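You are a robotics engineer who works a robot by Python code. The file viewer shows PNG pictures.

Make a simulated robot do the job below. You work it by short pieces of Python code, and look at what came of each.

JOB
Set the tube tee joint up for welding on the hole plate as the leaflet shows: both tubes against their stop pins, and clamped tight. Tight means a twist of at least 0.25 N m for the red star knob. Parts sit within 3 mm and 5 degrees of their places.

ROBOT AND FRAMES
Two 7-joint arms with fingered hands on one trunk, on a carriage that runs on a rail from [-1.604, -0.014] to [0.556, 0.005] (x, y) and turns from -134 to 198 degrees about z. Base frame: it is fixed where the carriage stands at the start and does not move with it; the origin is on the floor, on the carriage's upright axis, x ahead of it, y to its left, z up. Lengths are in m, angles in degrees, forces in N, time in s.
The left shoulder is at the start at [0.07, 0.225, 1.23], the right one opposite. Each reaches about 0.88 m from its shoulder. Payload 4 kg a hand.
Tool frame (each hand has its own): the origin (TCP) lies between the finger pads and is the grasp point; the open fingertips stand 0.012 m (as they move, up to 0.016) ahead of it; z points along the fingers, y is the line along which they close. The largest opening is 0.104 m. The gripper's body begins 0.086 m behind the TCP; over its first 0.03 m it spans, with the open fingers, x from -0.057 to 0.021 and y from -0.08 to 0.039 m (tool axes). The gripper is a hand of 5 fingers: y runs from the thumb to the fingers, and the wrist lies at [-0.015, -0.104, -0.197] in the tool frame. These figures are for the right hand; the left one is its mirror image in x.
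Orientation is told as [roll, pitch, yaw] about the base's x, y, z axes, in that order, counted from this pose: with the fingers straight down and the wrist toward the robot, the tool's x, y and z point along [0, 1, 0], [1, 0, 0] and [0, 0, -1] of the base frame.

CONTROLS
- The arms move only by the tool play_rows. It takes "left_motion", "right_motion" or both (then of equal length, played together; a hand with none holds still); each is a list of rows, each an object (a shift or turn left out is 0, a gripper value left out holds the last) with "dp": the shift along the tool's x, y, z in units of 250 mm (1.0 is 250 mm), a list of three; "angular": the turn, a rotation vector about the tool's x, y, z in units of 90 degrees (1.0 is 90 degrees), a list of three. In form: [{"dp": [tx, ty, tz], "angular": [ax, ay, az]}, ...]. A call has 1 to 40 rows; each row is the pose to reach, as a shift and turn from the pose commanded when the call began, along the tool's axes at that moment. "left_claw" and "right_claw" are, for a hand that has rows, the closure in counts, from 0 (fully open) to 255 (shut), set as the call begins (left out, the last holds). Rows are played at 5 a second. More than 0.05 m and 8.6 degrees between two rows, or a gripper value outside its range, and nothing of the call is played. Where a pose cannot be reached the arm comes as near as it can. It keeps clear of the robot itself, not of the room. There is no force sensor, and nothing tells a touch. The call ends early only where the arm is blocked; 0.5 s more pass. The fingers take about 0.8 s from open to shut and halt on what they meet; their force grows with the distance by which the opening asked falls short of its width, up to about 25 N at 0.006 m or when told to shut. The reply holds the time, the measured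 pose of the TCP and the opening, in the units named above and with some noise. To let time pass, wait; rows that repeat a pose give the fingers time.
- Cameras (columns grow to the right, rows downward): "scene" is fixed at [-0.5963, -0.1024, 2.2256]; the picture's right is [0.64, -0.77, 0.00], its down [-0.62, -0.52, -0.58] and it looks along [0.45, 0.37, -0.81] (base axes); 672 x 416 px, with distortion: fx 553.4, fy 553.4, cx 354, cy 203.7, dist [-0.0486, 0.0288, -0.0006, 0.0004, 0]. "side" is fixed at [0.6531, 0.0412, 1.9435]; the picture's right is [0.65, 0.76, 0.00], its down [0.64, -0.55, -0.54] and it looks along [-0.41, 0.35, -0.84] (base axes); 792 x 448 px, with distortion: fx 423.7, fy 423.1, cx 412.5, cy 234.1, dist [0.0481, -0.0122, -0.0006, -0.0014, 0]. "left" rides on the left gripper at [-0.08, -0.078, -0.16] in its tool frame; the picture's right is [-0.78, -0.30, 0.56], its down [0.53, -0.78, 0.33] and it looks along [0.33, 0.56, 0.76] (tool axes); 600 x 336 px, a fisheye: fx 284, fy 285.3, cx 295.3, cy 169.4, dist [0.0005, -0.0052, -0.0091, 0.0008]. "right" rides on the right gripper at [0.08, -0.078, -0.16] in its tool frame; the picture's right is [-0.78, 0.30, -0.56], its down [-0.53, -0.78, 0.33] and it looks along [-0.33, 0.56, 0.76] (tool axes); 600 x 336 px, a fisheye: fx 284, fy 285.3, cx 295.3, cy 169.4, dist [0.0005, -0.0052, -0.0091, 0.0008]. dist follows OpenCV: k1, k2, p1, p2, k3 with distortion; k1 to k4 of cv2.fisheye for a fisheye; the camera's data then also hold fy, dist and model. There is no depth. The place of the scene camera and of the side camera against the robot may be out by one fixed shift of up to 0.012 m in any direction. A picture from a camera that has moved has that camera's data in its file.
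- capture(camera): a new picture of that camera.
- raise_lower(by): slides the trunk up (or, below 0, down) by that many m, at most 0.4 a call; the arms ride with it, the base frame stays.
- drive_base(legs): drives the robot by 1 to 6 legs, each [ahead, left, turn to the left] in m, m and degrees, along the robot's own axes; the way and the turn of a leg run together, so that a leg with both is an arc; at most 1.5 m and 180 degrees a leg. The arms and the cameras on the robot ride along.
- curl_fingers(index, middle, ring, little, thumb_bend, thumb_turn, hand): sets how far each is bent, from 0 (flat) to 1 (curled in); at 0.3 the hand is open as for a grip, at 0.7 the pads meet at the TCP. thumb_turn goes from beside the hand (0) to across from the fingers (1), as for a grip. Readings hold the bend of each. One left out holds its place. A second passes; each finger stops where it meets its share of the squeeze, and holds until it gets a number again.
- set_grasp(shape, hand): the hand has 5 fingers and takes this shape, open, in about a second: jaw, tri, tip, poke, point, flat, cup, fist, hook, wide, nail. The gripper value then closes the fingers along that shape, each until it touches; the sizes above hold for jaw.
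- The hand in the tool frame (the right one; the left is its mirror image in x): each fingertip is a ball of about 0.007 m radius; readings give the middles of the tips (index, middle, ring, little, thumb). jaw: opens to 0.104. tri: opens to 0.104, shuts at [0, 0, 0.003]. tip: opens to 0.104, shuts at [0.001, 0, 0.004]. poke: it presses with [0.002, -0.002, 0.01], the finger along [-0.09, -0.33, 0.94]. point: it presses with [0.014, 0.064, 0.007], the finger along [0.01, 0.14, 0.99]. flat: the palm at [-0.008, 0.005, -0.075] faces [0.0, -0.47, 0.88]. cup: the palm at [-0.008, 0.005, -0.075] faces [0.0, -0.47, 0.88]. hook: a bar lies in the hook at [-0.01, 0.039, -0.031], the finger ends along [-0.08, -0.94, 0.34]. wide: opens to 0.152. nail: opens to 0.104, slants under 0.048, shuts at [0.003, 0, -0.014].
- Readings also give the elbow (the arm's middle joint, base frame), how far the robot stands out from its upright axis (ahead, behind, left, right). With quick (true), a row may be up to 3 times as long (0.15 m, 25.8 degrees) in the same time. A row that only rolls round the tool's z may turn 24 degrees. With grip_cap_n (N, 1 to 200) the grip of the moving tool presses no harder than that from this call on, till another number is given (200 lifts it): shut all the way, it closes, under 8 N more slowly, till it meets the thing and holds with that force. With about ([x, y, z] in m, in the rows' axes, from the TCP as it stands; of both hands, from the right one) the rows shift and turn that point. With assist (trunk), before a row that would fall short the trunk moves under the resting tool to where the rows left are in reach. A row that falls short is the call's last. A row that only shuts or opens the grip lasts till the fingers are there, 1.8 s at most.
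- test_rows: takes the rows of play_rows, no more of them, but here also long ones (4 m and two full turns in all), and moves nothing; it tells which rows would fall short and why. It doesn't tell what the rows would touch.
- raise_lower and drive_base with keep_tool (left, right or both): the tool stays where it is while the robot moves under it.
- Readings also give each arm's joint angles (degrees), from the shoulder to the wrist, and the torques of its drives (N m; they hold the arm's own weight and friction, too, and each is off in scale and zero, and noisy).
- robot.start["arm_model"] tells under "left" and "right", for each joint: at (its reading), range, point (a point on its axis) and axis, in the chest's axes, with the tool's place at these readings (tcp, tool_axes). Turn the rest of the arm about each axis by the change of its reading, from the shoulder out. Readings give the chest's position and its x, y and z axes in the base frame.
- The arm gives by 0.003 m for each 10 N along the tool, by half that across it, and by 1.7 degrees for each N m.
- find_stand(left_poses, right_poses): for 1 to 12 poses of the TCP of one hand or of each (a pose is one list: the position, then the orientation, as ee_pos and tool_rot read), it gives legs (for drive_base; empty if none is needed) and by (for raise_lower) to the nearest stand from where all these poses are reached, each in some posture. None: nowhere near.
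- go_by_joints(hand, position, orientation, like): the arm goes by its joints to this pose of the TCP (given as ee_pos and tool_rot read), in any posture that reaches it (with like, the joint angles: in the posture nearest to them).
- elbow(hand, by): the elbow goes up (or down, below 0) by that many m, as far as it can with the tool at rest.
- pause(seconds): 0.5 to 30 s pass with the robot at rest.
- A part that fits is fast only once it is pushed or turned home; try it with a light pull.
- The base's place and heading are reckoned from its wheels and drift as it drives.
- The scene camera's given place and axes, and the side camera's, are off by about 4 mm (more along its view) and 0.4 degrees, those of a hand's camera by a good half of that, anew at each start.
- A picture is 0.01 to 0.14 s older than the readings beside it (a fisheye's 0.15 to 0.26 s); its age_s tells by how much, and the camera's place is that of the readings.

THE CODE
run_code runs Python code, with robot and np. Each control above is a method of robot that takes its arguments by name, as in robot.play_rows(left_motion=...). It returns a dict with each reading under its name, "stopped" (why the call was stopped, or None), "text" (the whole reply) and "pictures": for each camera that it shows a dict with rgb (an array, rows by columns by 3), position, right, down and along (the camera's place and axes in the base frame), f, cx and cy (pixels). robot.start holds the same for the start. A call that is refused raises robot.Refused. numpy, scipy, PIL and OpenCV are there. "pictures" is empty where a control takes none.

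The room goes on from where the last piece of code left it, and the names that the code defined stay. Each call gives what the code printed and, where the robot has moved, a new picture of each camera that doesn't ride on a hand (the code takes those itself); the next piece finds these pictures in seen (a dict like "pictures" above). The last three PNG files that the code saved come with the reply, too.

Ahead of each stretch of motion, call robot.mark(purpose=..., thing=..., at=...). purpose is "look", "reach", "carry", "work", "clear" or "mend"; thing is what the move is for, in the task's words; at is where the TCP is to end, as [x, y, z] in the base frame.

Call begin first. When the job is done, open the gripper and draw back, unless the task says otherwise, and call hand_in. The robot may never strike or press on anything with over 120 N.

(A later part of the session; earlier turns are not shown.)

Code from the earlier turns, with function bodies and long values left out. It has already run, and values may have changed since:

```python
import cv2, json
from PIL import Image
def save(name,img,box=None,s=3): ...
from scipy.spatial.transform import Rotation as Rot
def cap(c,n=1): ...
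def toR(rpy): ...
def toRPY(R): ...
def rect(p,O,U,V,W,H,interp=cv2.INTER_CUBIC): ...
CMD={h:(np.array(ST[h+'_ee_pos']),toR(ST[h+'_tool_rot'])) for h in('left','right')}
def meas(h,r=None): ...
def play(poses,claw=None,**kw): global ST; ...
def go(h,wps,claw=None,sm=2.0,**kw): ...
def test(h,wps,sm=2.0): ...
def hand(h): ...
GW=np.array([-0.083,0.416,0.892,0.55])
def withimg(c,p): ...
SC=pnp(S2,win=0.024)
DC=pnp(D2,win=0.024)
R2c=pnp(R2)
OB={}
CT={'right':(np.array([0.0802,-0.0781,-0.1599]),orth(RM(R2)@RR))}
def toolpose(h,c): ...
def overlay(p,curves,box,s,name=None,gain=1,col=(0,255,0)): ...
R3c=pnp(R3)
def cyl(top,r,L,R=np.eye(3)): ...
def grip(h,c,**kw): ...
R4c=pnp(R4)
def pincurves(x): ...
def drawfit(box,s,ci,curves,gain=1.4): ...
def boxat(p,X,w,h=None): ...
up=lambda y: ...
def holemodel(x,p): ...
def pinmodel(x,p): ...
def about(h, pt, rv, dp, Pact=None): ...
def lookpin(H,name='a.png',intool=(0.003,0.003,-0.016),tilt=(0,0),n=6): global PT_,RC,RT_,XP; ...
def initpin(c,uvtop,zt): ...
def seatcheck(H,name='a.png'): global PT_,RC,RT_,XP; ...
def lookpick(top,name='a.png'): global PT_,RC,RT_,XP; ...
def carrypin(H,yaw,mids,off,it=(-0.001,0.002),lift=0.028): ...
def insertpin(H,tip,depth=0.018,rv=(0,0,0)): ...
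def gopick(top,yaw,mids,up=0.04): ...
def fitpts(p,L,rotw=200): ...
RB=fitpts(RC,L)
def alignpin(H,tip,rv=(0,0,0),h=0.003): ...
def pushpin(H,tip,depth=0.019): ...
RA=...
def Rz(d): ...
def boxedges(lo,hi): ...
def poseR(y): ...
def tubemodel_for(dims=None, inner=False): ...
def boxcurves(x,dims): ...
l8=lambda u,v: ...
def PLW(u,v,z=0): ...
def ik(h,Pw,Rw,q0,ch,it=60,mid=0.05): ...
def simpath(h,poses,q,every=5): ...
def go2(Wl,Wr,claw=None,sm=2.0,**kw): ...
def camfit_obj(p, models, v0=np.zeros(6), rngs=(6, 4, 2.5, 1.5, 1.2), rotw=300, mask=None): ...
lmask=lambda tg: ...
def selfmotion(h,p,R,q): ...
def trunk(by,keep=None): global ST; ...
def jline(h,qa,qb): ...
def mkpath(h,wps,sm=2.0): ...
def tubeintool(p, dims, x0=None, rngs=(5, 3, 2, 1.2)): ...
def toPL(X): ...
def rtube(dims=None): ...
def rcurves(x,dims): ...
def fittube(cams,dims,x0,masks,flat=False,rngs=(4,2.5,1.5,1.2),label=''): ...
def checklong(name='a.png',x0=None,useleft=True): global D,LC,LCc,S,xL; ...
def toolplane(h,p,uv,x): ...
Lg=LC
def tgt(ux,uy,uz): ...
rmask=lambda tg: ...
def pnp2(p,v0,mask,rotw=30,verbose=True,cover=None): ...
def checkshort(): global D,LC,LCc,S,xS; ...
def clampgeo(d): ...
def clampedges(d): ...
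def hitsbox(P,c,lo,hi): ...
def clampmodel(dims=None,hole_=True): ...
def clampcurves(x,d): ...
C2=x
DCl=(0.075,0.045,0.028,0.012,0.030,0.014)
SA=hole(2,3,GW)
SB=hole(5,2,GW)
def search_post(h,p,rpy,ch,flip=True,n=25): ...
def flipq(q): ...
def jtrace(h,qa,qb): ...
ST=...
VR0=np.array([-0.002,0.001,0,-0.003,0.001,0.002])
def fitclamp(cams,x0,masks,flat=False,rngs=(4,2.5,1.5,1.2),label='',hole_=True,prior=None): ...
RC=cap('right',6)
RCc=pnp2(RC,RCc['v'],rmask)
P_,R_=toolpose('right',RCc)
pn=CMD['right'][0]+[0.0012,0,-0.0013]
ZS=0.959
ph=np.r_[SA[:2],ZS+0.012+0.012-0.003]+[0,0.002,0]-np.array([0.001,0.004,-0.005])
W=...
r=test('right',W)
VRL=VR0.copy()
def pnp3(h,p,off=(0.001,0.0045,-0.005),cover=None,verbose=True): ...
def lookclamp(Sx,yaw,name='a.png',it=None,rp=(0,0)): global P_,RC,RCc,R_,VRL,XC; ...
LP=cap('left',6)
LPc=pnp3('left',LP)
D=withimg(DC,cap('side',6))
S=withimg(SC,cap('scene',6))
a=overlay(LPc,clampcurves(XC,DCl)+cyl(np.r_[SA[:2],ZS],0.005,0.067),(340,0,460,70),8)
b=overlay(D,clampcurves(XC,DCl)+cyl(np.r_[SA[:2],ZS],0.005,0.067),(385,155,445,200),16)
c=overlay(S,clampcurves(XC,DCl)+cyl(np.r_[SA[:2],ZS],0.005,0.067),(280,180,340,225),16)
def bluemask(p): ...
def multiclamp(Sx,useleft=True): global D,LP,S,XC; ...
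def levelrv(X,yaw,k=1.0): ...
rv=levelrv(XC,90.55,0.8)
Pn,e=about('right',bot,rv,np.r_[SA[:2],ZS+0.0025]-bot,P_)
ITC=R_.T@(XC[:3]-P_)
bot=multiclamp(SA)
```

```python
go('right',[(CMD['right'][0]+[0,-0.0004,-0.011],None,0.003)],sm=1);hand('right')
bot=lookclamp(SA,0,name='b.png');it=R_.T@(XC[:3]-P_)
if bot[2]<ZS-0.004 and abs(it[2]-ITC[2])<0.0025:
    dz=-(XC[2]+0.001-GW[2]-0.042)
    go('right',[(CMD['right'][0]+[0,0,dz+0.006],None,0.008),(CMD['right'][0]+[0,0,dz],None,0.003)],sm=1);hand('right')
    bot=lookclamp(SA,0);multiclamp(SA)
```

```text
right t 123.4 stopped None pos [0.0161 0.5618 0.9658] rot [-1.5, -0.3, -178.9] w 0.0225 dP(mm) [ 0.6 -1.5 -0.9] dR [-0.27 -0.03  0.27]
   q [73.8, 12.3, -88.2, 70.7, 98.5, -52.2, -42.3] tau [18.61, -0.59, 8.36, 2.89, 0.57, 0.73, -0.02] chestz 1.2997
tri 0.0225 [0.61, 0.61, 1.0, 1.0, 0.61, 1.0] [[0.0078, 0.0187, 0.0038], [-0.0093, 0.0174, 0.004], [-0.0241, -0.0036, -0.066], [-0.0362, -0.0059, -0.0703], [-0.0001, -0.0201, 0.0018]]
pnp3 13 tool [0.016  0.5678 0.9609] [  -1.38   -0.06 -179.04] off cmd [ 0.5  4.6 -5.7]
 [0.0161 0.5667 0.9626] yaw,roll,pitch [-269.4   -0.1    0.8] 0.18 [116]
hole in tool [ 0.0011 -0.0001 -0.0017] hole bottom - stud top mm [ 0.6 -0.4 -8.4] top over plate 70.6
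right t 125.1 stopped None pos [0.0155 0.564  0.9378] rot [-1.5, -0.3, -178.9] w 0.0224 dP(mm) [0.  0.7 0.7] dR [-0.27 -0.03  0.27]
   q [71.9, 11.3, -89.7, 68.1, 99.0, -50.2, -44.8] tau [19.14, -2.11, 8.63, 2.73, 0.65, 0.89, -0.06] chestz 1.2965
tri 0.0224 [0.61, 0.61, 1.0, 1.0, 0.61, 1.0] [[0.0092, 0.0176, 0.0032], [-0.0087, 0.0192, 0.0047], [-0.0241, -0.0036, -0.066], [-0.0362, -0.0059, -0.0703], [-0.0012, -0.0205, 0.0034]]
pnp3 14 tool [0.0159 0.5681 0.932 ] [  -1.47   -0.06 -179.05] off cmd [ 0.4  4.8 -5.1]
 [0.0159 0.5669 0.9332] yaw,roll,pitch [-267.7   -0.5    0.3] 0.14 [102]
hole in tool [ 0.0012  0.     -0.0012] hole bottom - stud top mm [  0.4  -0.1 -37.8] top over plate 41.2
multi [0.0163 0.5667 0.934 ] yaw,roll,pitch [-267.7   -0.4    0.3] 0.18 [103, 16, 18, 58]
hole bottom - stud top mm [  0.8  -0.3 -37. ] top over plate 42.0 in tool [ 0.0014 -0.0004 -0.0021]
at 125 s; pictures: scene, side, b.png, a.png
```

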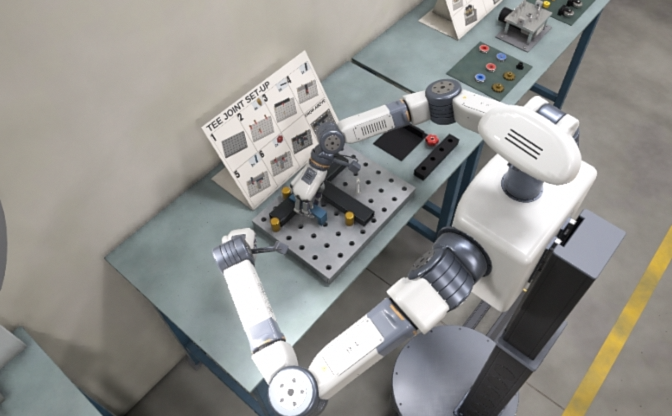

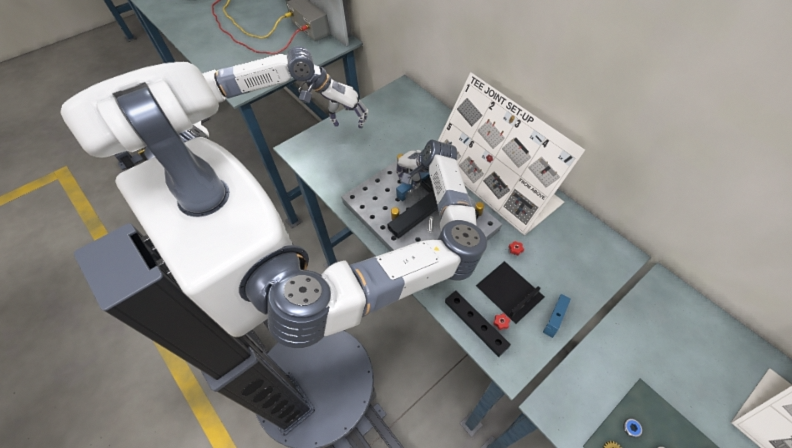

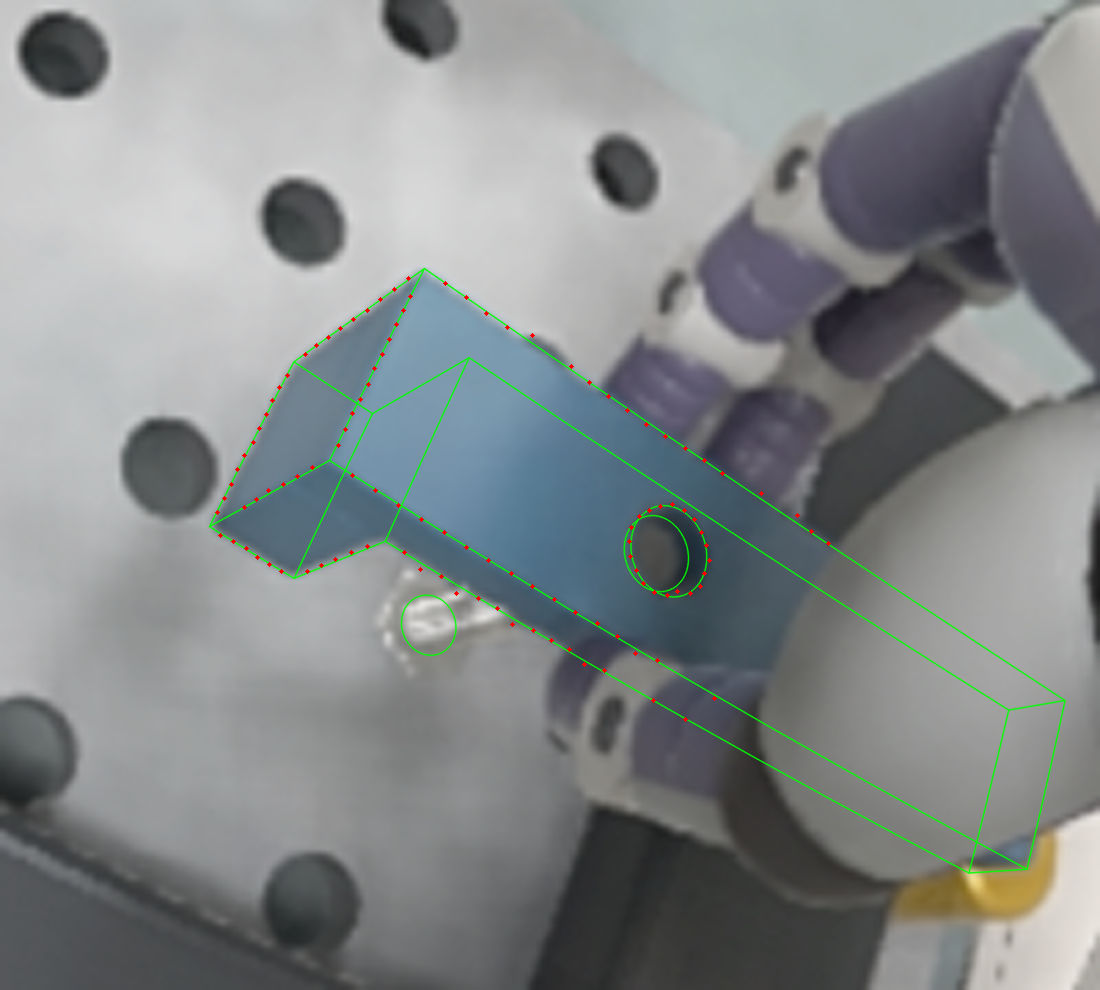

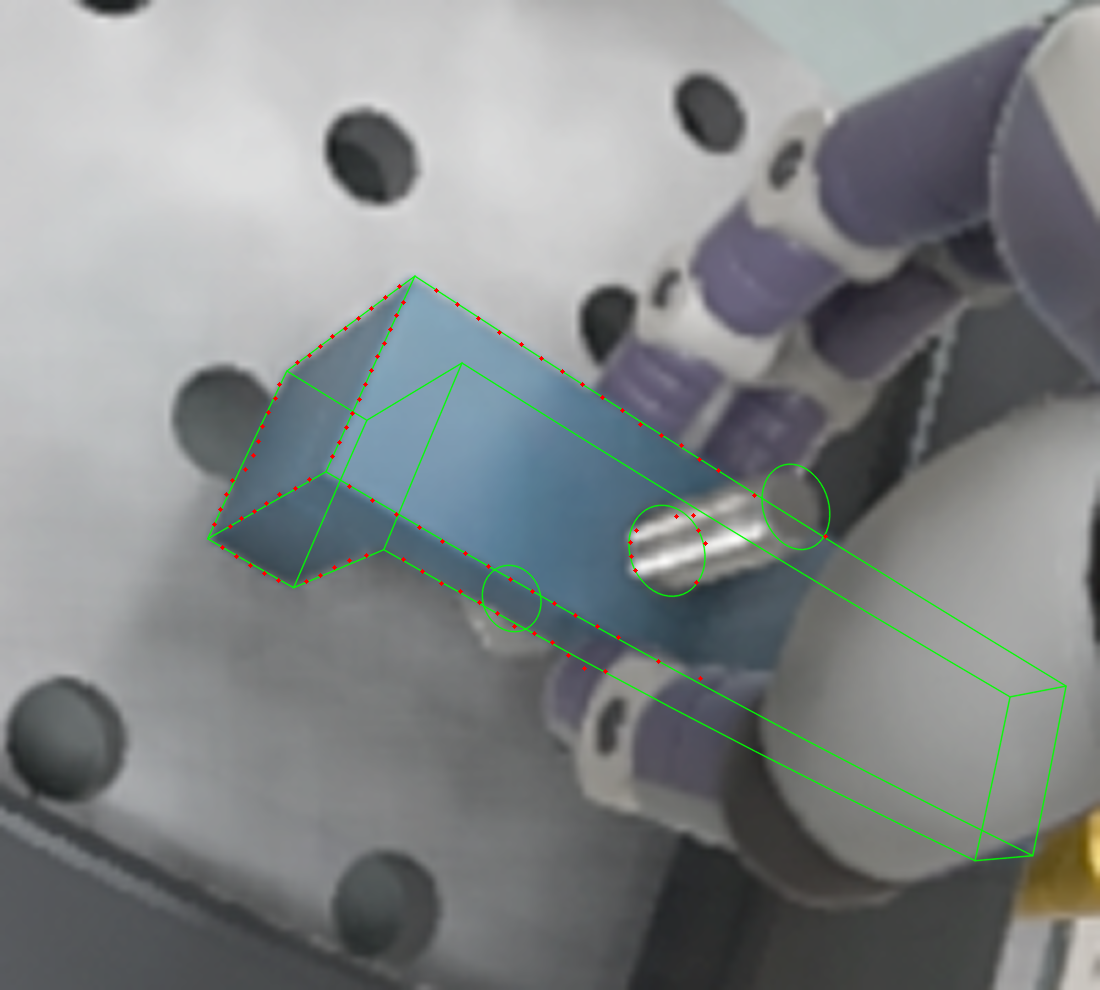

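```python
Pn,e=about('right',XC[:3],[0,0,-1.7],np.array([-0.0003,0,0]),P_)
go('right',[(Pn,e,0.004,1.0)],sm=1)
robot.mark(purpose="clear",thing="clamp for the long tube",at=Pn.tolist())
grip('right',140)
bot=lookclamp(SA,0,name='b.png');XCA=XC.copy()
RC2=poseR(C2);Rg=RC2@Rz(-np.degrees(C2[3]))@toR([0,0,np.degrees(C2[3])-90]);eg=toRPY(Rg)
gp=C2[:3]+RC2@np.array([0.002,0,-0.003]);off=np.array([0.001,0.0045,-0.005]);g=gp-off;print(g,eg)
p0=CMD['right'][0];e0=toRPY(CMD['right'][1]);e0[2]%=360
W=[(p0+[0,0,0.045],e0,0.022),(p0+[0.02,0,0.085],[0,0,172]),([0.45,0.58,1.03],[0,0,50],0.044,7.3),(g+0.06*RC2[:,2],eg),(g,None,0.016)]
r=test('right',W)
if 'every row' in r['text']:
    robot.mark(purpose="reach",thing="second clamp",at=g.tolist())
    go('right',W);hand('right')
    RC=cap('right',6);Pm,Rm=meas('right');q=dict(RC);q['position']=(Pm+CMD['right'][0])/2+off+Rm@CT['right'][0];q['right'],q['down'],q['along']=CT['right'][1]@Rm.T;RCc=q
    P_,R_=toolpose('right',RCc);x=fitclamp([RCc],C2[:6],[rmask],rngs=(6,4,2.5,1.5,1.2));print('hole in tool',R_.T@(x[:3]-P_),'clamp axes in tool',R_.T@poseR(x))
    Image.fromarray(drawfit((130,100,370,300),5,0,clampcurves(x,DCl))).save('a.png')
```

```text
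right t 126.2 stopped None pos [0.0163 0.5626 0.9381] rot [-1.5, -0.3, 179.1] w 0.0222 dP(mm) [ 1.1 -0.7  1. ] dR [-0.27 -0.02 -0.03]
   q [72.2, 11.8, -90.2, 69.3, 97.8, -49.0, -41.8] tau [18.98, -1.31, 8.07, 2.88, 0.64, 0.93, -0.09] chestz 1.2965
right t 127.6 stopped None pos [0.0162 0.5626 0.9382] rot [-1.5, -0.3, 179.1] w 0.0466 dP(mm) [ 1.  -0.7  1.1] dR [-0.27 -0.02 -0.03]
   q [72.1, 11.7, -90.1, 69.1, 97.8, -49.0, -41.9] tau [17.08, -0.89, 7.12, 2.6, 0.48, 0.64, -0.14] chestz 1.2965
tri 0.0466 [0.52, 0.51, 0.95, 0.97, 0.52, 1.0] [[0.0085, 0.0301, 0.0041], [-0.009, 0.0304, 0.0046], [-0.0254, -0.0074, -0.0564], [-0.037, -0.0079, -0.062], [0.0002, -0.0319, 0.0025]]
pnp3 14 tool [0.0159 0.5681 0.9326] [ -1.42  -0.14 179.07] off cmd [ 0.7  4.8 -4.5]
 [0.0159 0.5668 0.9327] yaw,roll,pitch [89.3  0.   0.1] 0.08 [108]
hole in tool [ 0.0013  0.     -0.0002] hole bottom - stud top mm [  0.3  -0.2 -38.3] top over plate 40.7
[0.5756 0.5941 0.8901] [-15.7734   0.4625  17.3831]
31 rows: every row is in reach
right fingertips at the last pose, as now bent (base frame): [[0.602, 0.61, 0.884], [0.608, 0.594, 0.888], [0.572, 0.584, 0.951], [0.574, 0.574, 0.96], [0.545, 0.584, 0.887]]
right t 134.8 stopped None pos [0.5773 0.5936 0.8917] rot [-15.6, 0.5, 17.5] w 0.0466 dP(mm) [ 1.7 -0.5  1.6] dR [0.15 0.09 0.12]
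   q [71.7, 42.8, -96.4, 61.2, 50.7, -84.9, 95.5] tau [16.19, 2.48, 5.36, 0.22, -0.56, -0.28, -0.14] chestz 1.2964
tri 0.0466 [0.52, 0.51, 0.95, 0.96, 0.52, 1.0] [[0.0085, 0.0301, 0.0041], [-0.009, 0.0304, 0.0046], [-0.0243, -0.0077, -0.0548], [-0.037, -0.0079, -0.062], [0.0002, -0.0319, 0.0025]]
 [0.5788 0.5995 0.8873] yaw,roll,pitch [107.   -0.6  17.6] 0.13 [139]
hole in tool [ 0.0003  0.0016 -0.0016] clamp axes in tool [[ 0.9993  0.0122  0.0342]
 [ 0.0128 -0.9998 -0.0161]
 [ 0.034   0.0165 -0.9993]]
at 135 s; pictures: scene, side, b.png, a.png
```

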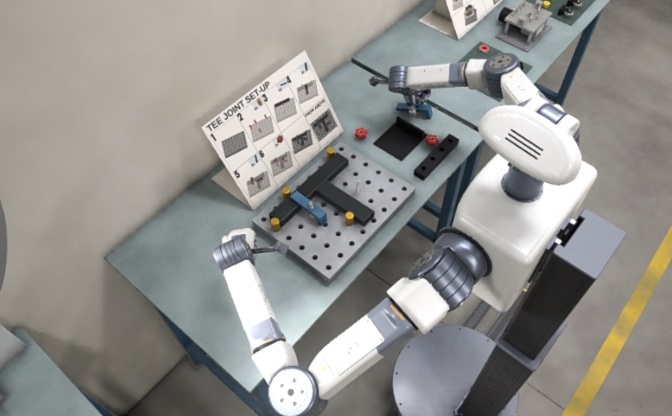

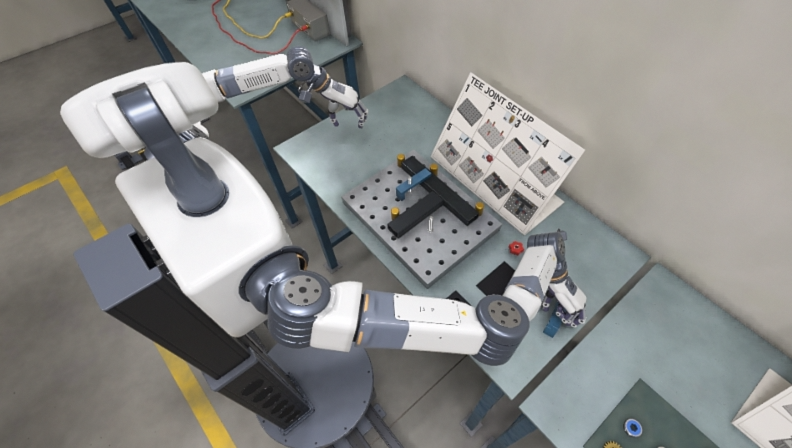

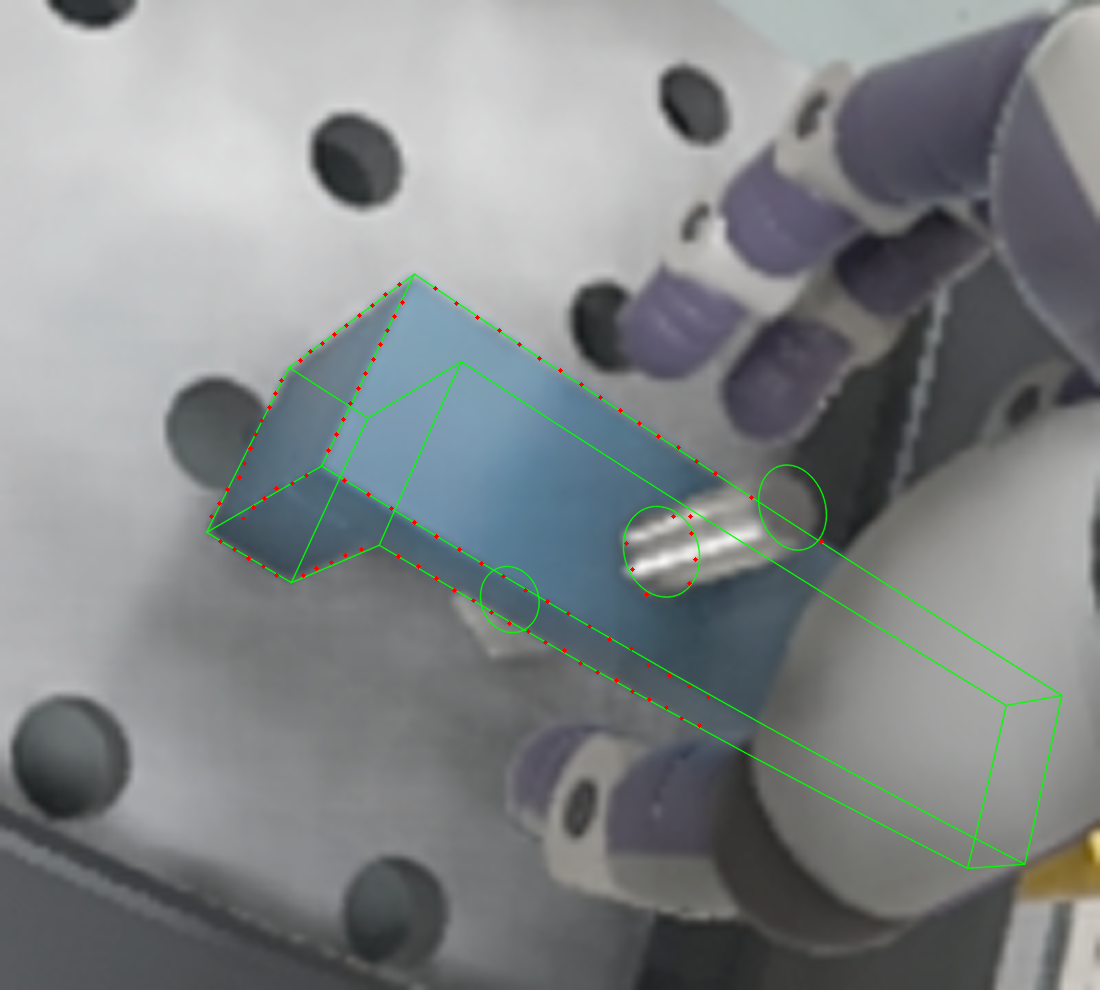

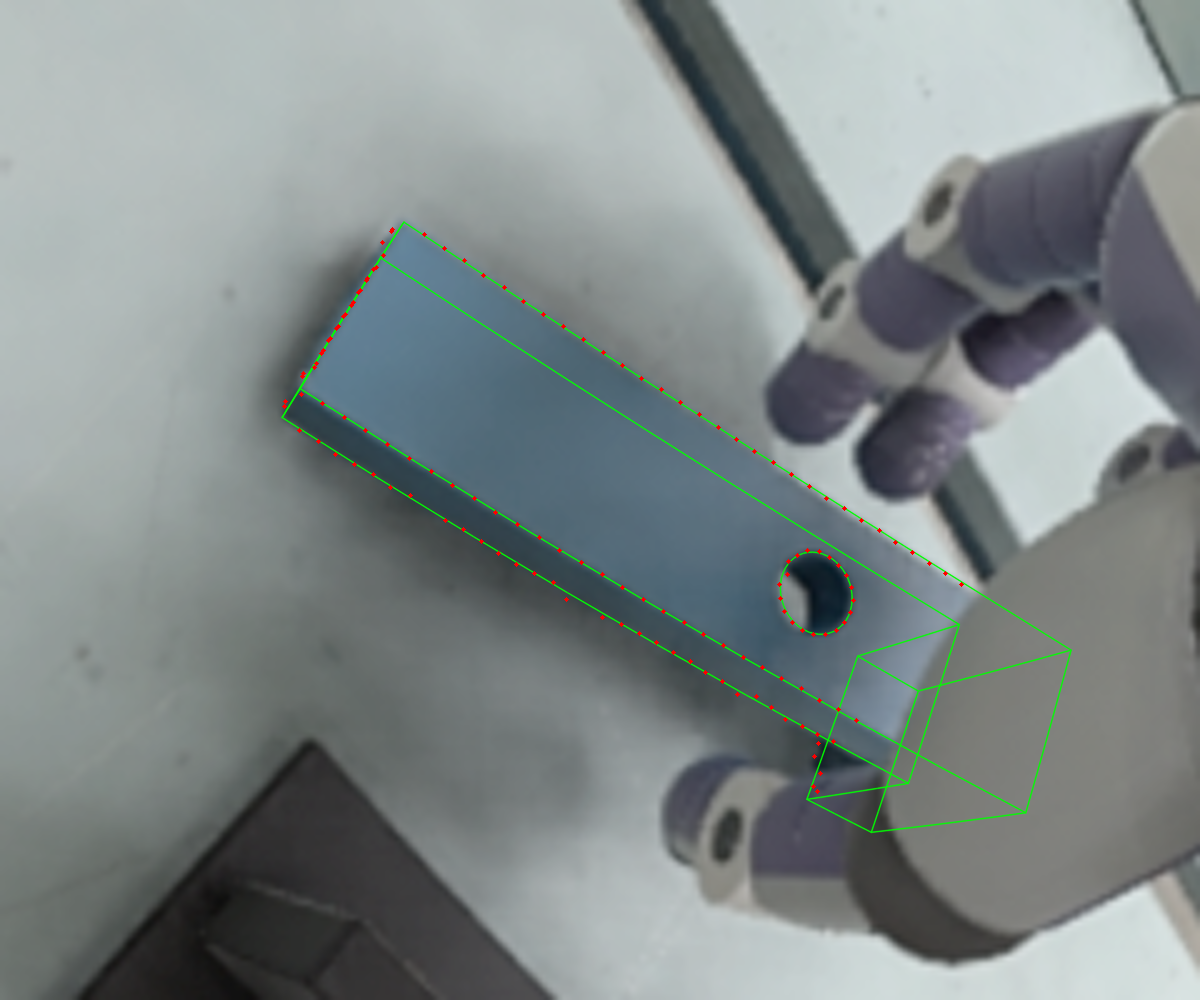

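```python
pn=CMD['right'][0]+R_@np.array([0.0022,0.001,0.0005])
play({'right':[(pn,CMD['right'][1])]*4},{'right':206});hand('right')
ph=np.r_[SB[:2],ZS+0.009+0.012-0.003]+[-0.0015,0,0]-np.array([0.001,0.0045,-0.0055])
W=[(pn+[0,0,0.03],eg,0.014),(pn+[-0.02,-0.005,0.12],[-8,0,24]),([0.22,0.525,1.03],[0,0,85],0.04,7),(ph+[0,0,0.035],[0,0,90.55],0.03),(ph,None,0.015)]
r=test('right',W)
ITC=np.array([-0.0018,0,-0.002])
if 'every row' in r['text'] and 0.02<ST['right_width']<0.03:
    robot.mark(purpose="carry",thing="clamp for the short tube",at=(SB+[0,0,0.044]).tolist())
    go('right',W,sm=2.5);hand('right')
    bot=lookclamp(SB,180,rp=(0,1.5));bot=multiclamp(SB,False)
    b=overlay(D,clampcurves(XC,DCl)+cyl(np.r_[SB[:2],ZS],0.005,0.067),(400,190,460,240),14)
    c=overlay(S,clampcurves(XC,DCl)+cyl(np.r_[SB[:2],ZS],0.005,0.067),(328,152,388,202),14)
    Image.fromarray(np.hstack([b,c])).save('c.png')
```

```text
right t 136.0 stopped None pos [0.5763 0.5951 0.8889] rot [-15.5, 0.5, 17.6] w 0.0238 dP(mm) [ 0.3 -1.2 -0.1] dR [0.25 0.12 0.21]
   q [71.4, 42.3, -96.4, 60.4, 50.7, -84.5, 95.3] tau [16.76, 3.86, 5.49, 0.65, -0.73, -0.41, -0.1] chestz 1.2964
tri 0.0238 [0.61, 0.62, 0.99, 1.0, 0.6, 1.0] [[0.0089, 0.0183, 0.0046], [-0.0086, 0.0196, 0.0034], [-0.0254, -0.0069, -0.0617], [-0.0361, -0.0079, -0.0669], [-0.0004, -0.0187, 0.0014]]
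20 rows: every row is in reach
right fingertips at the last pose, as now bent (base frame): [[0.154, 0.533, 0.979], [0.172, 0.533, 0.98], [0.189, 0.507, 1.044], [0.2, 0.506, 1.05], [0.164, 0.496, 0.981]]
right t 141.1 stopped None pos [0.1649 0.5149 0.9837] rot [0.1, -0.1, 90.6] w 0.0231 dP(mm) [1.4 1.  1.2] dR [0.1  0.1  0.05]
   q [78.0, 32.2, -98.0, 115.1, 36.8, -79.3, 90.1] tau [14.68, -0.01, 8.2, 3.08, -1.03, 0.19, -0.03] chestz 1.2969
tri 0.0231 [0.61, 0.61, 1.0, 1.0, 0.6, 1.0] [[0.0089, 0.0183, 0.0046], [-0.0092, 0.0188, 0.0029], [-0.0254, -0.0055, -0.0649], [-0.0374, -0.0052, -0.0698], [-0.0004, -0.0189, 0.0022]]
pnp3 13 tool [0.1657 0.519  0.977 ] [ 0.18  0.12 90.59] off cmd [ 2.2  5.1 -5.5]
 [0.1673 0.5187 0.98  ] yaw,roll,pitch [179.3  -0.1   2.8] 0.17 [113]
hole in tool [-0.0016 -0.0002 -0.0031] hole bottom - stud top mm [1.9 0.4 9.1] top over plate 88.0
multi [0.1673 0.5187 0.9801] yaw,roll,pitch [179.3  -0.2   2.9] 0.18 [113, 14, 0]
hole bottom - stud top mm [1.9 0.4 9.1] top over plate 88.1 in tool [-0.0016 -0.0002 -0.0031]
at 141 s; pictures: scene, side, a.png, c.png
```

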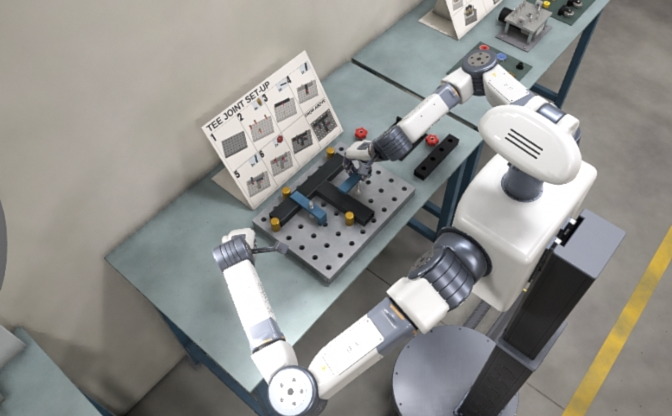

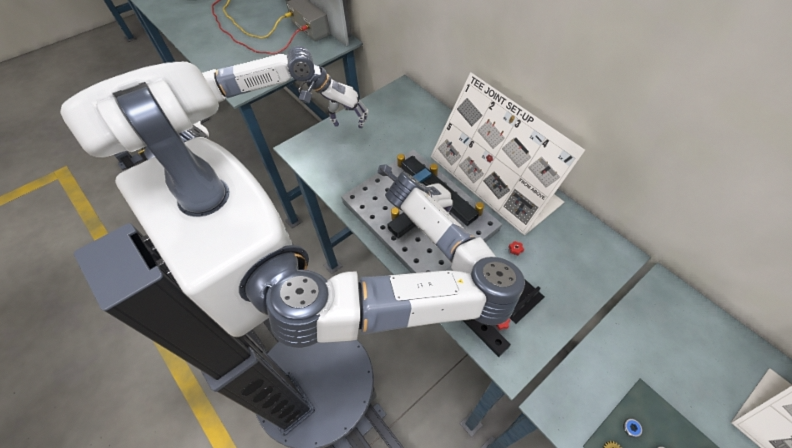

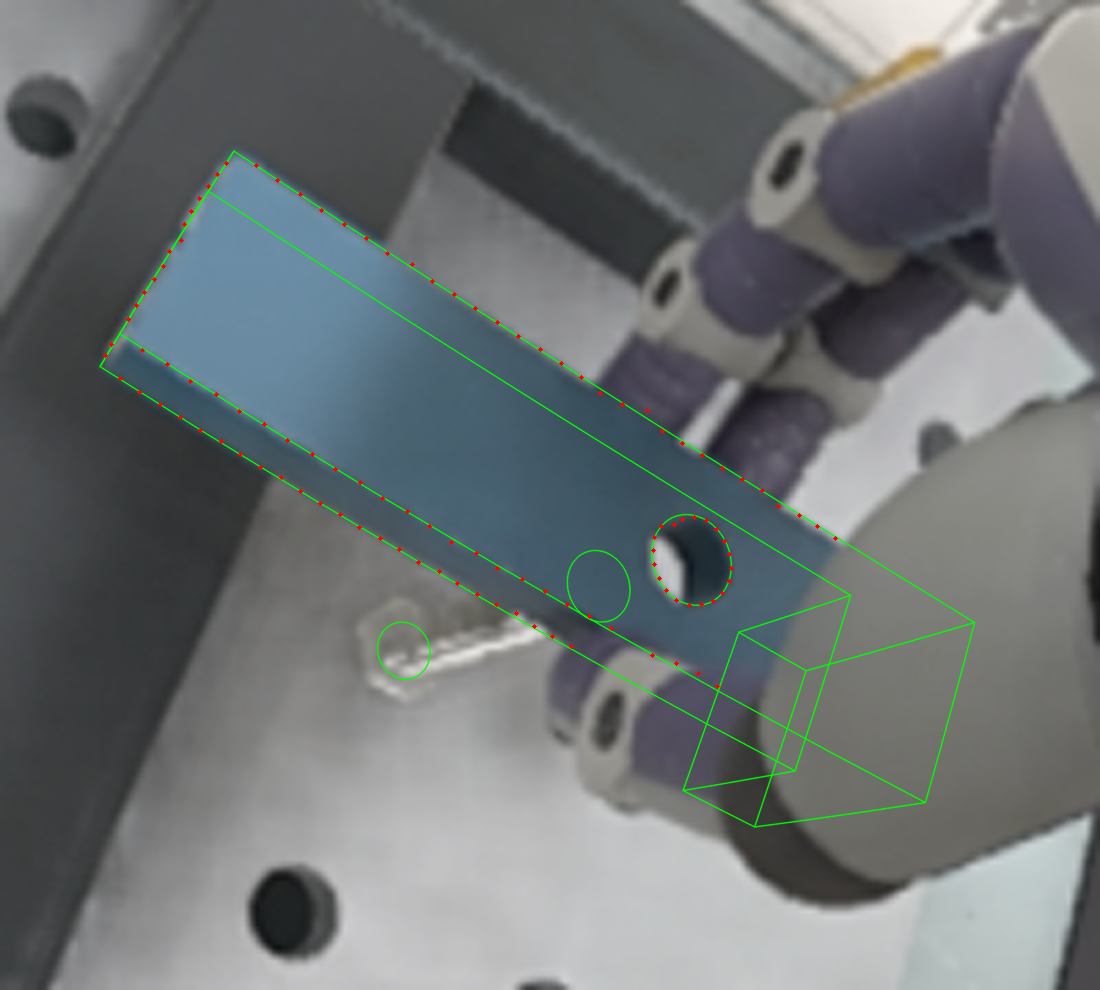

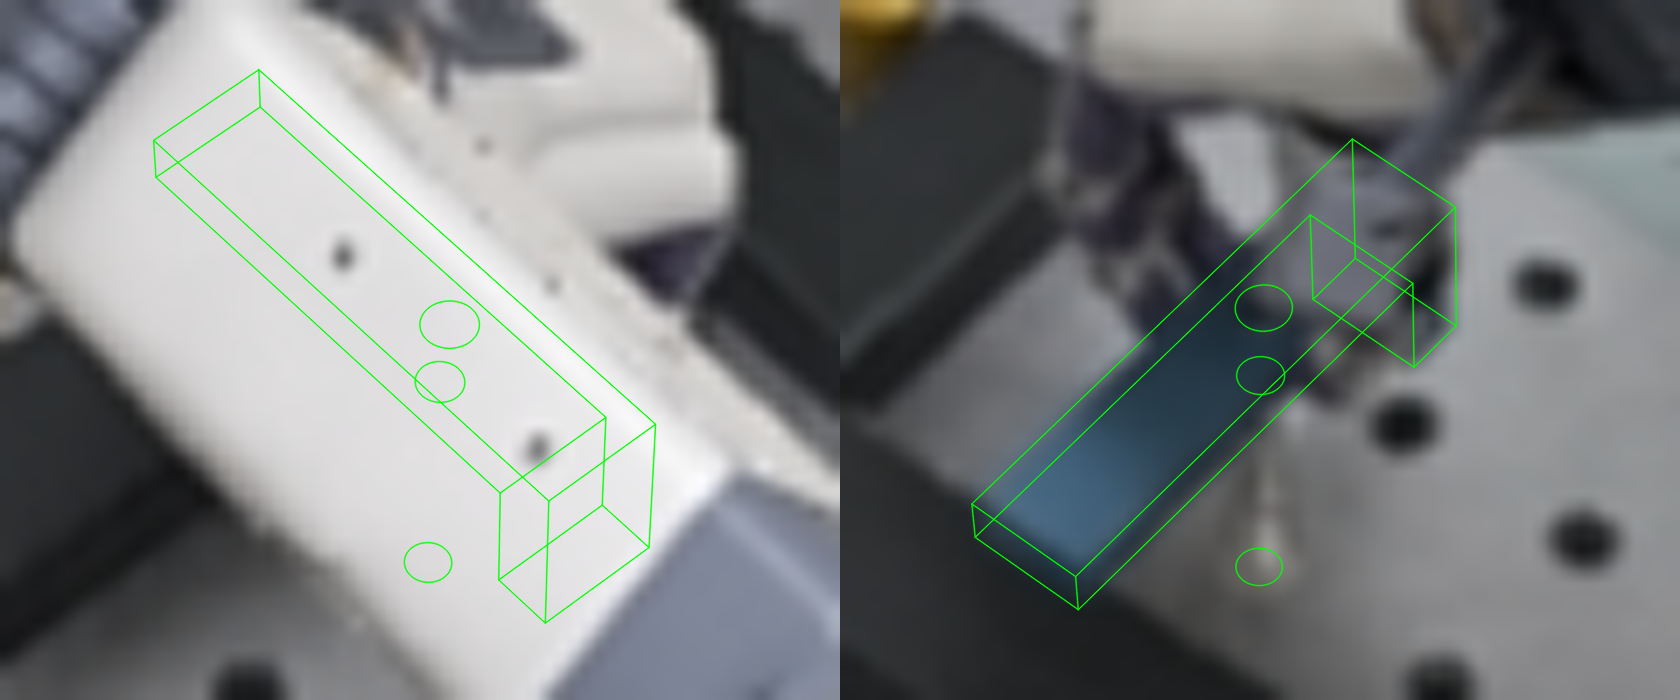

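```python
rv=levelrv(XC,180.8,0.8);print(rv)
Pn,e=about('right',bot,rv,np.r_[SB[:2],ZS+0.0025]-bot,P_)
ITC=R_.T@(XC[:3]-P_)
go('right',[(Pn,e,0.004,1.5)],sm=1)
bot=lookclamp(SB,180,rp=(0,0.6));d=np.r_[SB[:2]-bot[:2],0]
if np.linalg.norm(d)<0.0013:
    go('right',[(CMD['right'][0]+d+[0,0,-0.001],None,0.002),(CMD['right'][0]+d+[0,0,-0.011],None,0.003)],sm=1)
    bot=lookclamp(SB,180,name='b.png');it=R_.T@(XC[:3]-P_)
    if bot[2]<ZS-0.004 and abs(it[2]-ITC[2])<0.0025:
        dz=-(XC[2]+0.0003-GW[2]-0.042);d=np.r_[SB[:2]-bot[:2],0]*0.5
        go('right',[(CMD['right'][0]+d+[0,0,dz+0.006],None,0.008),(CMD['right'][0]+d+[0,0,dz],None,0.003)],sm=1);hand('right')
        bot=lookclamp(SB,180)
```

```text
[-0.172   2.3198  1.1914]
right t 142.1 stopped None pos [0.1629 0.5128 0.9759] rot [2.4, 0.3, 92.0] w 0.0234 dP(mm) [ 0.9 -0.7 -0.1] dR [-0.18  0.07  0.26]
   q [76.7, 33.6, -97.7, 115.2, 36.2, -75.8, 89.6] tau [15.22, 0.22, 8.39, 3.02, -1.04, 0.37, -0.07] chestz 1.2969
pnp3 15 tool [0.1639 0.517  0.9707] [ 2.37  0.39 91.84] off cmd [ 1.9  3.5 -5.3]
 [0.1656 0.5168 0.9737] yaw,roll,pitch [180.6   0.1   1. ] 0.2 [109]
hole in tool [-0.0016 -0.0002 -0.0031] hole bottom - stud top mm [-0.2 -1.6  2.7] top over plate 81.7
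at 142 s; pictures: scene, side, a.png
```

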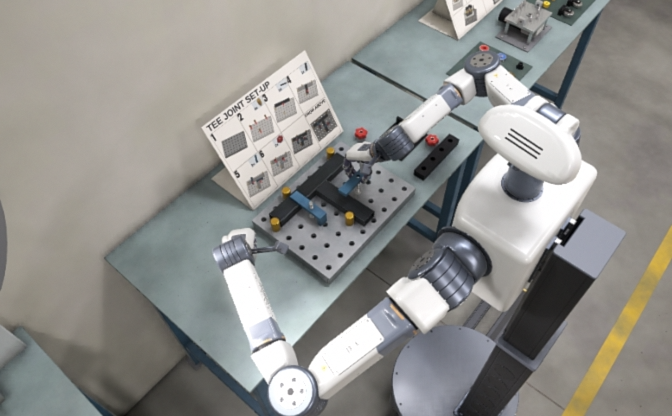

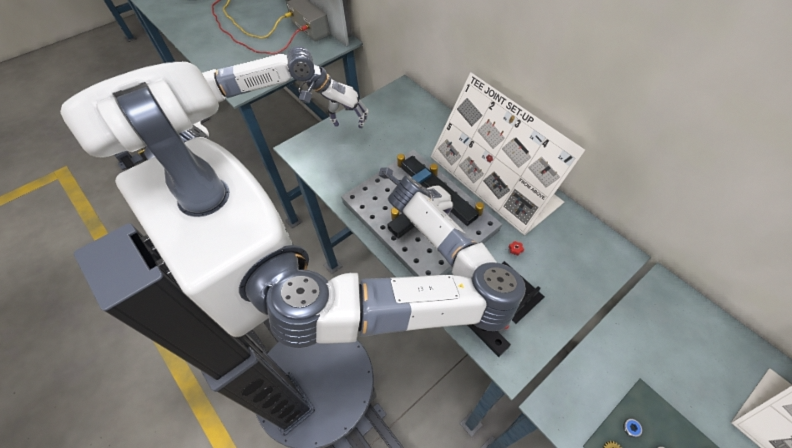

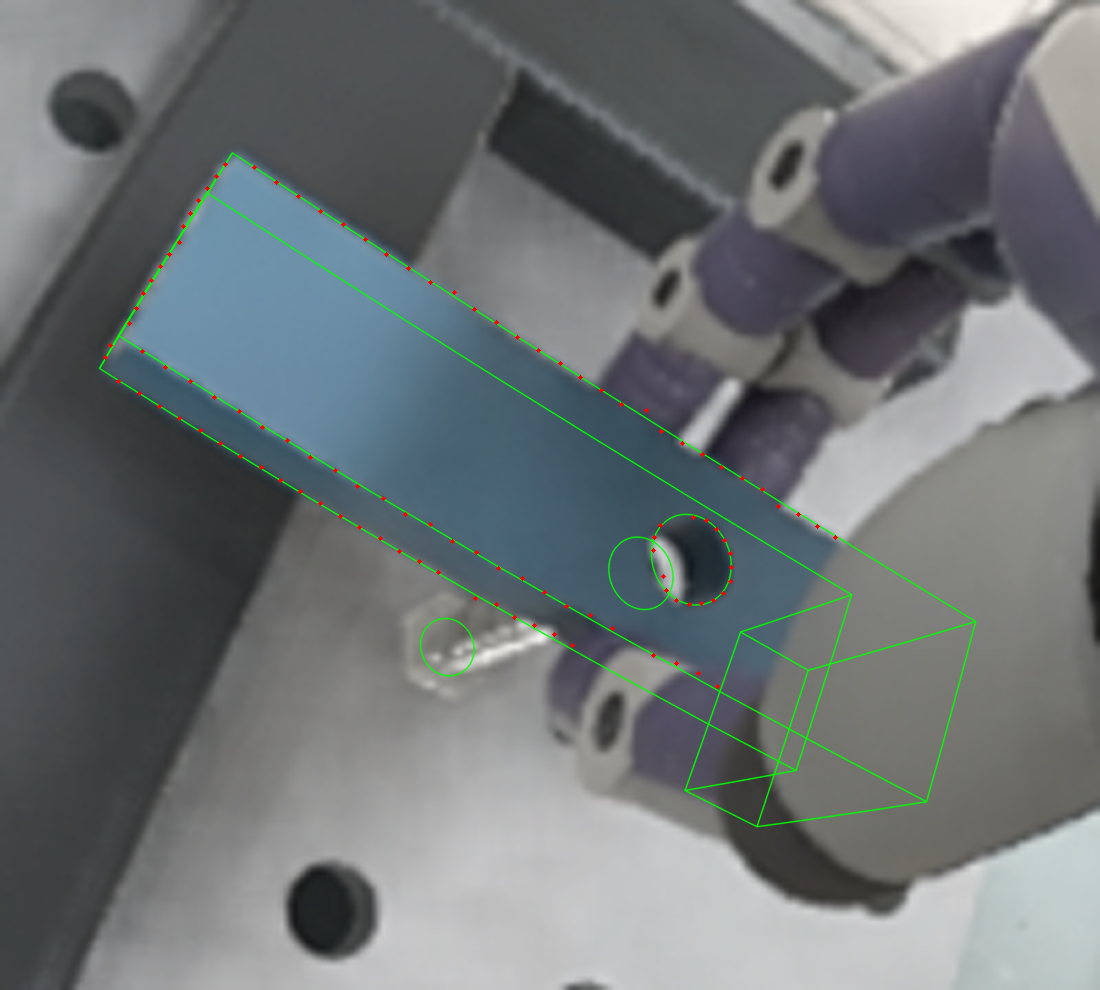

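```python
d=np.array([0.0002,0.0015,0])
go('right',[(CMD['right'][0]+d+[0,0,-0.0003],None,0.0012),(CMD['right'][0]+d+[0,0,-0.010],None,0.003)],sm=1)
bot=lookclamp(SB,180,name='b.png');it=R_.T@(XC[:3]-P_)
if bot[2]<ZS-0.004 and abs(it[2]-ITC[2])<0.0025:
    dz=-(XC[2]+0.0003-GW[2]-0.042);d=np.r_[SB[:2]-bot[:2],0]*0.5
    go('right',[(CMD['right'][0]+d+[0,0,dz+0.006],None,0.008),(CMD['right'][0]+d+[0,0,dz],None,0.003)],sm=1);hand('right')
    bot=lookclamp(SB,180)
```

```text
right t 143.8 stopped None pos [0.1634 0.5151 0.9674] rot [2.4, 0.3, 91.8] w 0.0226 dP(mm) [1.2 0.1 1.4] dR [-0.18  0.07  0.06]
   q [75.7, 33.4, -98.0, 114.2, 35.1, -75.0, 89.6] tau [15.52, 0.38, 8.56, 2.83, -1.1, 0.17, -0.05] chestz 1.2969
pnp3 13 tool [0.1642 0.5197 0.9614] [ 2.59  0.56 91.85] off cmd [ 2.   4.7 -4.6]
 [0.1666 0.5193 0.9639] yaw,roll,pitch [181.6  -0.9  -0.8] 0.18 [120]
hole in tool [-0.0023 -0.0006 -0.0025] hole bottom - stud top mm [ 0.4  1.  -7.1] top over plate 71.9
right t 145.7 stopped None pos [0.1625 0.514  0.9374] rot [2.3, 0.3, 91.9] w 0.0227 dP(mm) [ 0.5 -0.5  1.6] dR [-0.17 -0.03  0.16]
   q [72.6, 32.6, -100.0, 111.6, 31.1, -72.6, 90.8] tau [15.12, 0.47, 7.78, 3.36, -0.64, 0.17, -0.05] chestz 1.3003
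tri 0.0227 [0.61, 0.62, 1.0, 1.0, 0.61, 1.0] [[0.0079, 0.0185, 0.0033], [-0.0076, 0.0177, 0.0037], [-0.0251, -0.0046, -0.0652], [-0.0374, -0.0052, -0.0698], [0.0001, -0.0206, 0.0037]]
pnp3 13 tool [0.1632 0.5185 0.9314] [ 2.57  0.48 91.88] off cmd [ 1.2  4.  -4.4]
 [0.1655 0.5191 0.9313] yaw,roll,pitch [181.7  -0.9   0.6] 0.18 [119]
hole in tool [-0.0023  0.0005  0.0001] hole bottom - stud top mm [ -0.5   0.9 -39.7] top over plate 39.3
at 146 s; pictures: scene, side, b.png, a.png
```

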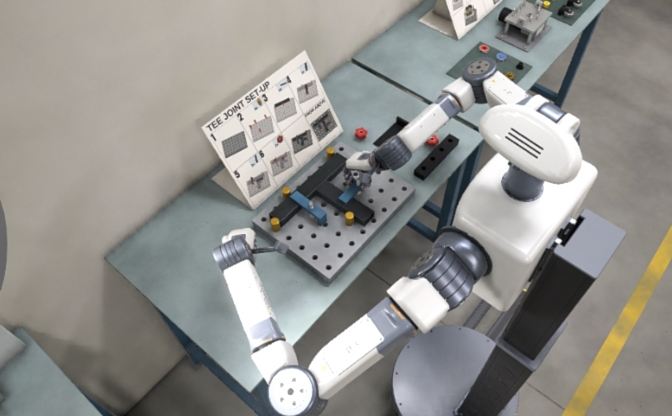

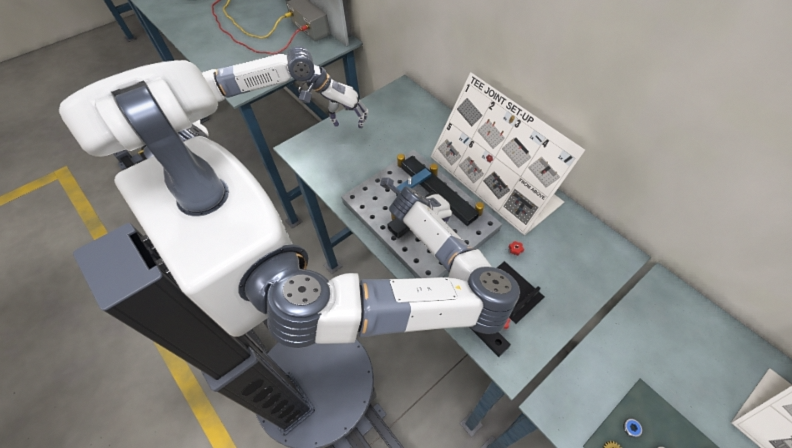

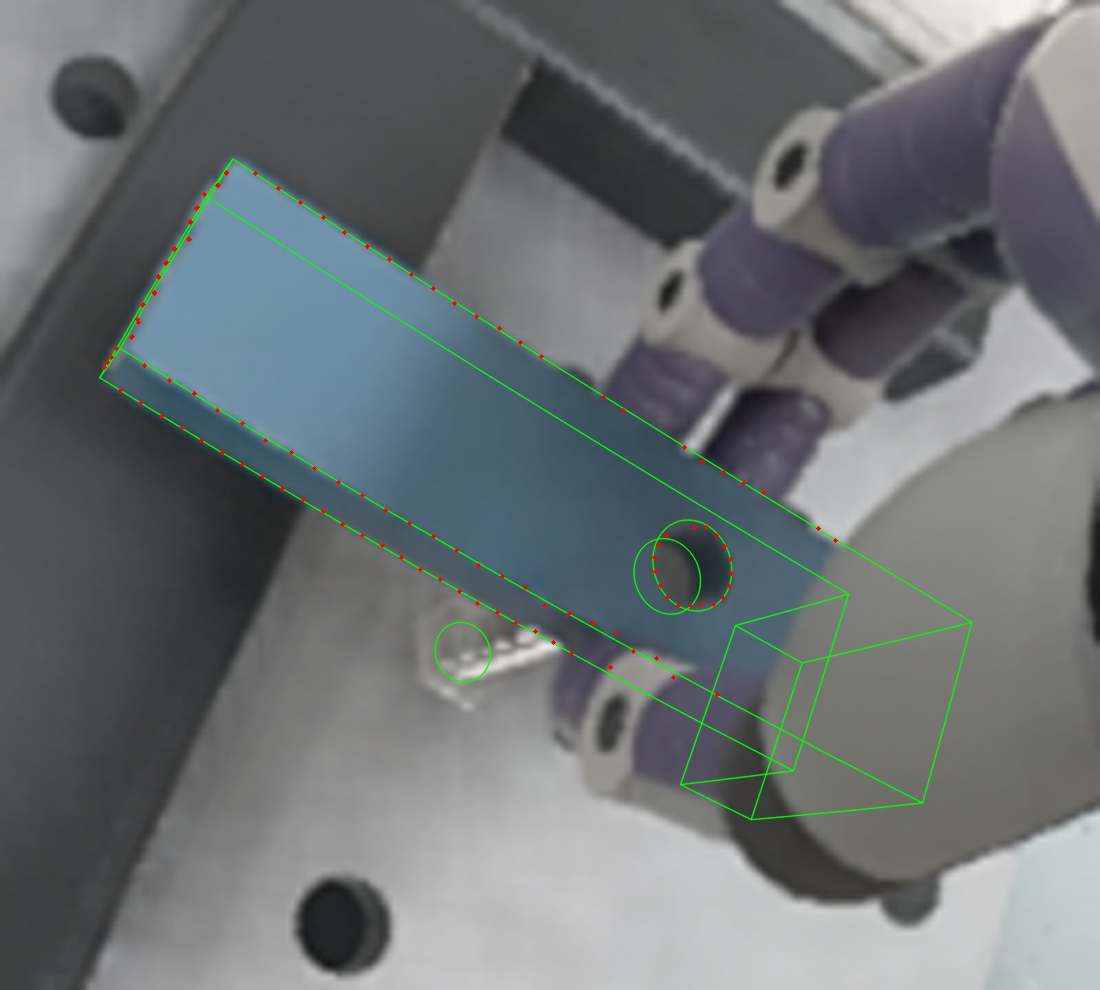

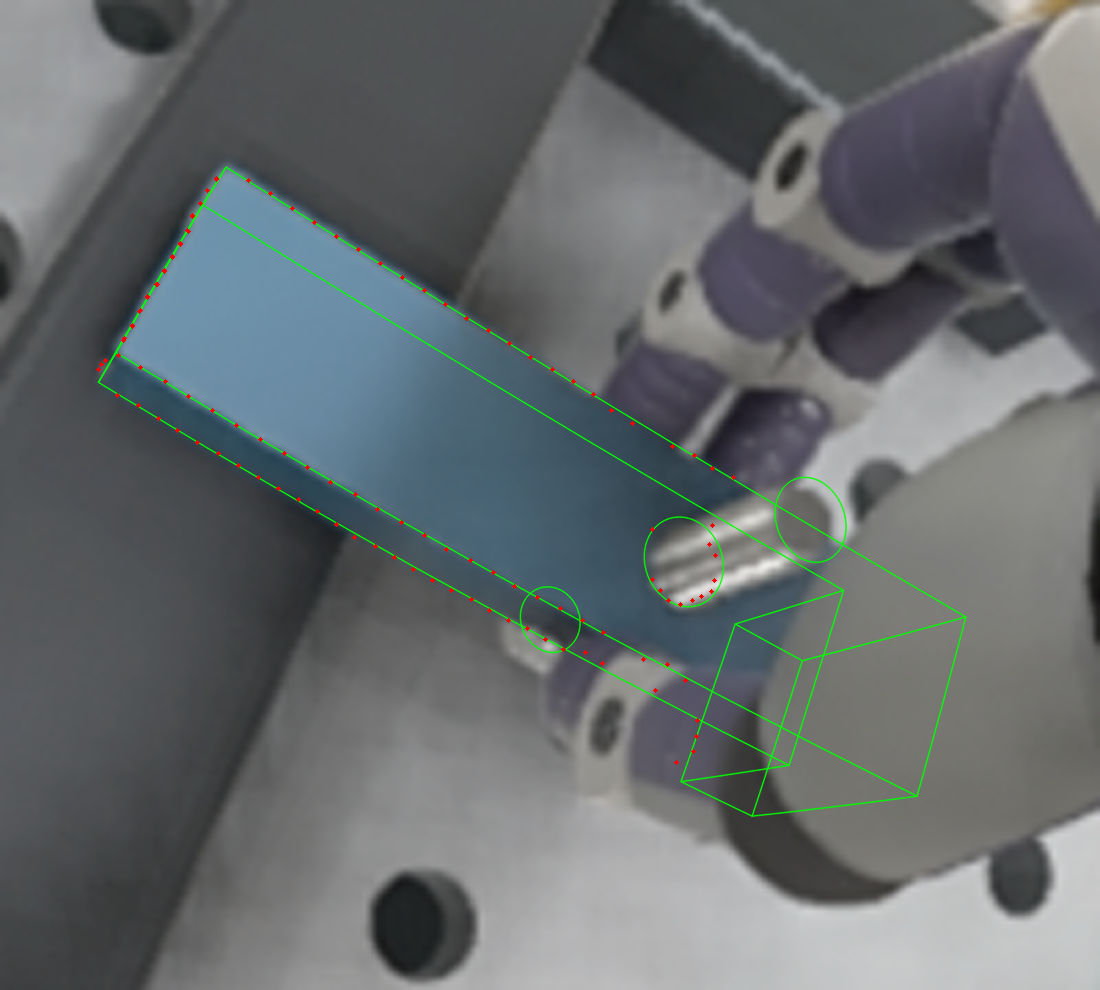

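```python
robot.mark(purpose="clear",thing="clamp for the short tube",at=CMD['right'][0].tolist())
grip('right',140)
bot=lookclamp(SB,180,name='b.png');XCB=XC.copy()
K1=OB['knob1'];K2=OB['knob2']
def toprect(p,c,w=0.035,N=500): return rect(p,np.array(c)+[-w,w,0],np.array([2*w,0,0]),np.array([0,-2*w,0]),N,N)
Image.fromarray(np.hstack([toprect(RB,K1),toprect(RA,K1),toprect(R2c,K2)])).save('a.png')
ims=[overlay(p,[],boxat(p,c-[0,0,0.012],25),10,gain=1.4) for p,c in ((R4c,K2),(R3c,K2),(Lg|{'position':Lg['position']},K2))]
Image.fromarray(np.hstack(ims)).save('c.png')
```

```text
right t 147.3 stopped None pos [0.1628 0.5139 0.9367] rot [2.4, 0.2, 91.8] w 0.0476 dP(mm) [ 0.8 -0.6  0.9] dR [-0.08  0.07  0.06]
   q [72.5, 32.6, -100.0, 111.6, 31.0, -72.5, 90.9] tau [14.18, 0.34, 7.23, 2.67, -0.66, 0.14, -0.09] chestz 1.3002
tri 0.0476 [0.52, 0.52, 0.96, 0.96, 0.52, 1.0] [[0.0083, 0.0308, 0.0041], [-0.0075, 0.0311, 0.0037], [-0.025, -0.0072, -0.0564], [-0.0365, -0.0077, -0.0618], [-0.0004, -0.0321, 0.0031]]
pnp3 14 tool [0.1635 0.5183 0.9304] [ 2.58  0.45 91.87] off cmd [ 1.5  3.8 -5.4]
 [0.1654 0.5181 0.9333] yaw,roll,pitch [180.9  -0.8   2.3] 0.15 [108]
hole in tool [-0.0018 -0.0002 -0.003 ] hole bottom - stud top mm [ -0.1  -0.1 -37.7] top over plate 41.3
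at 147 s; pictures: scene, side, b.png, a.png, c.png
```

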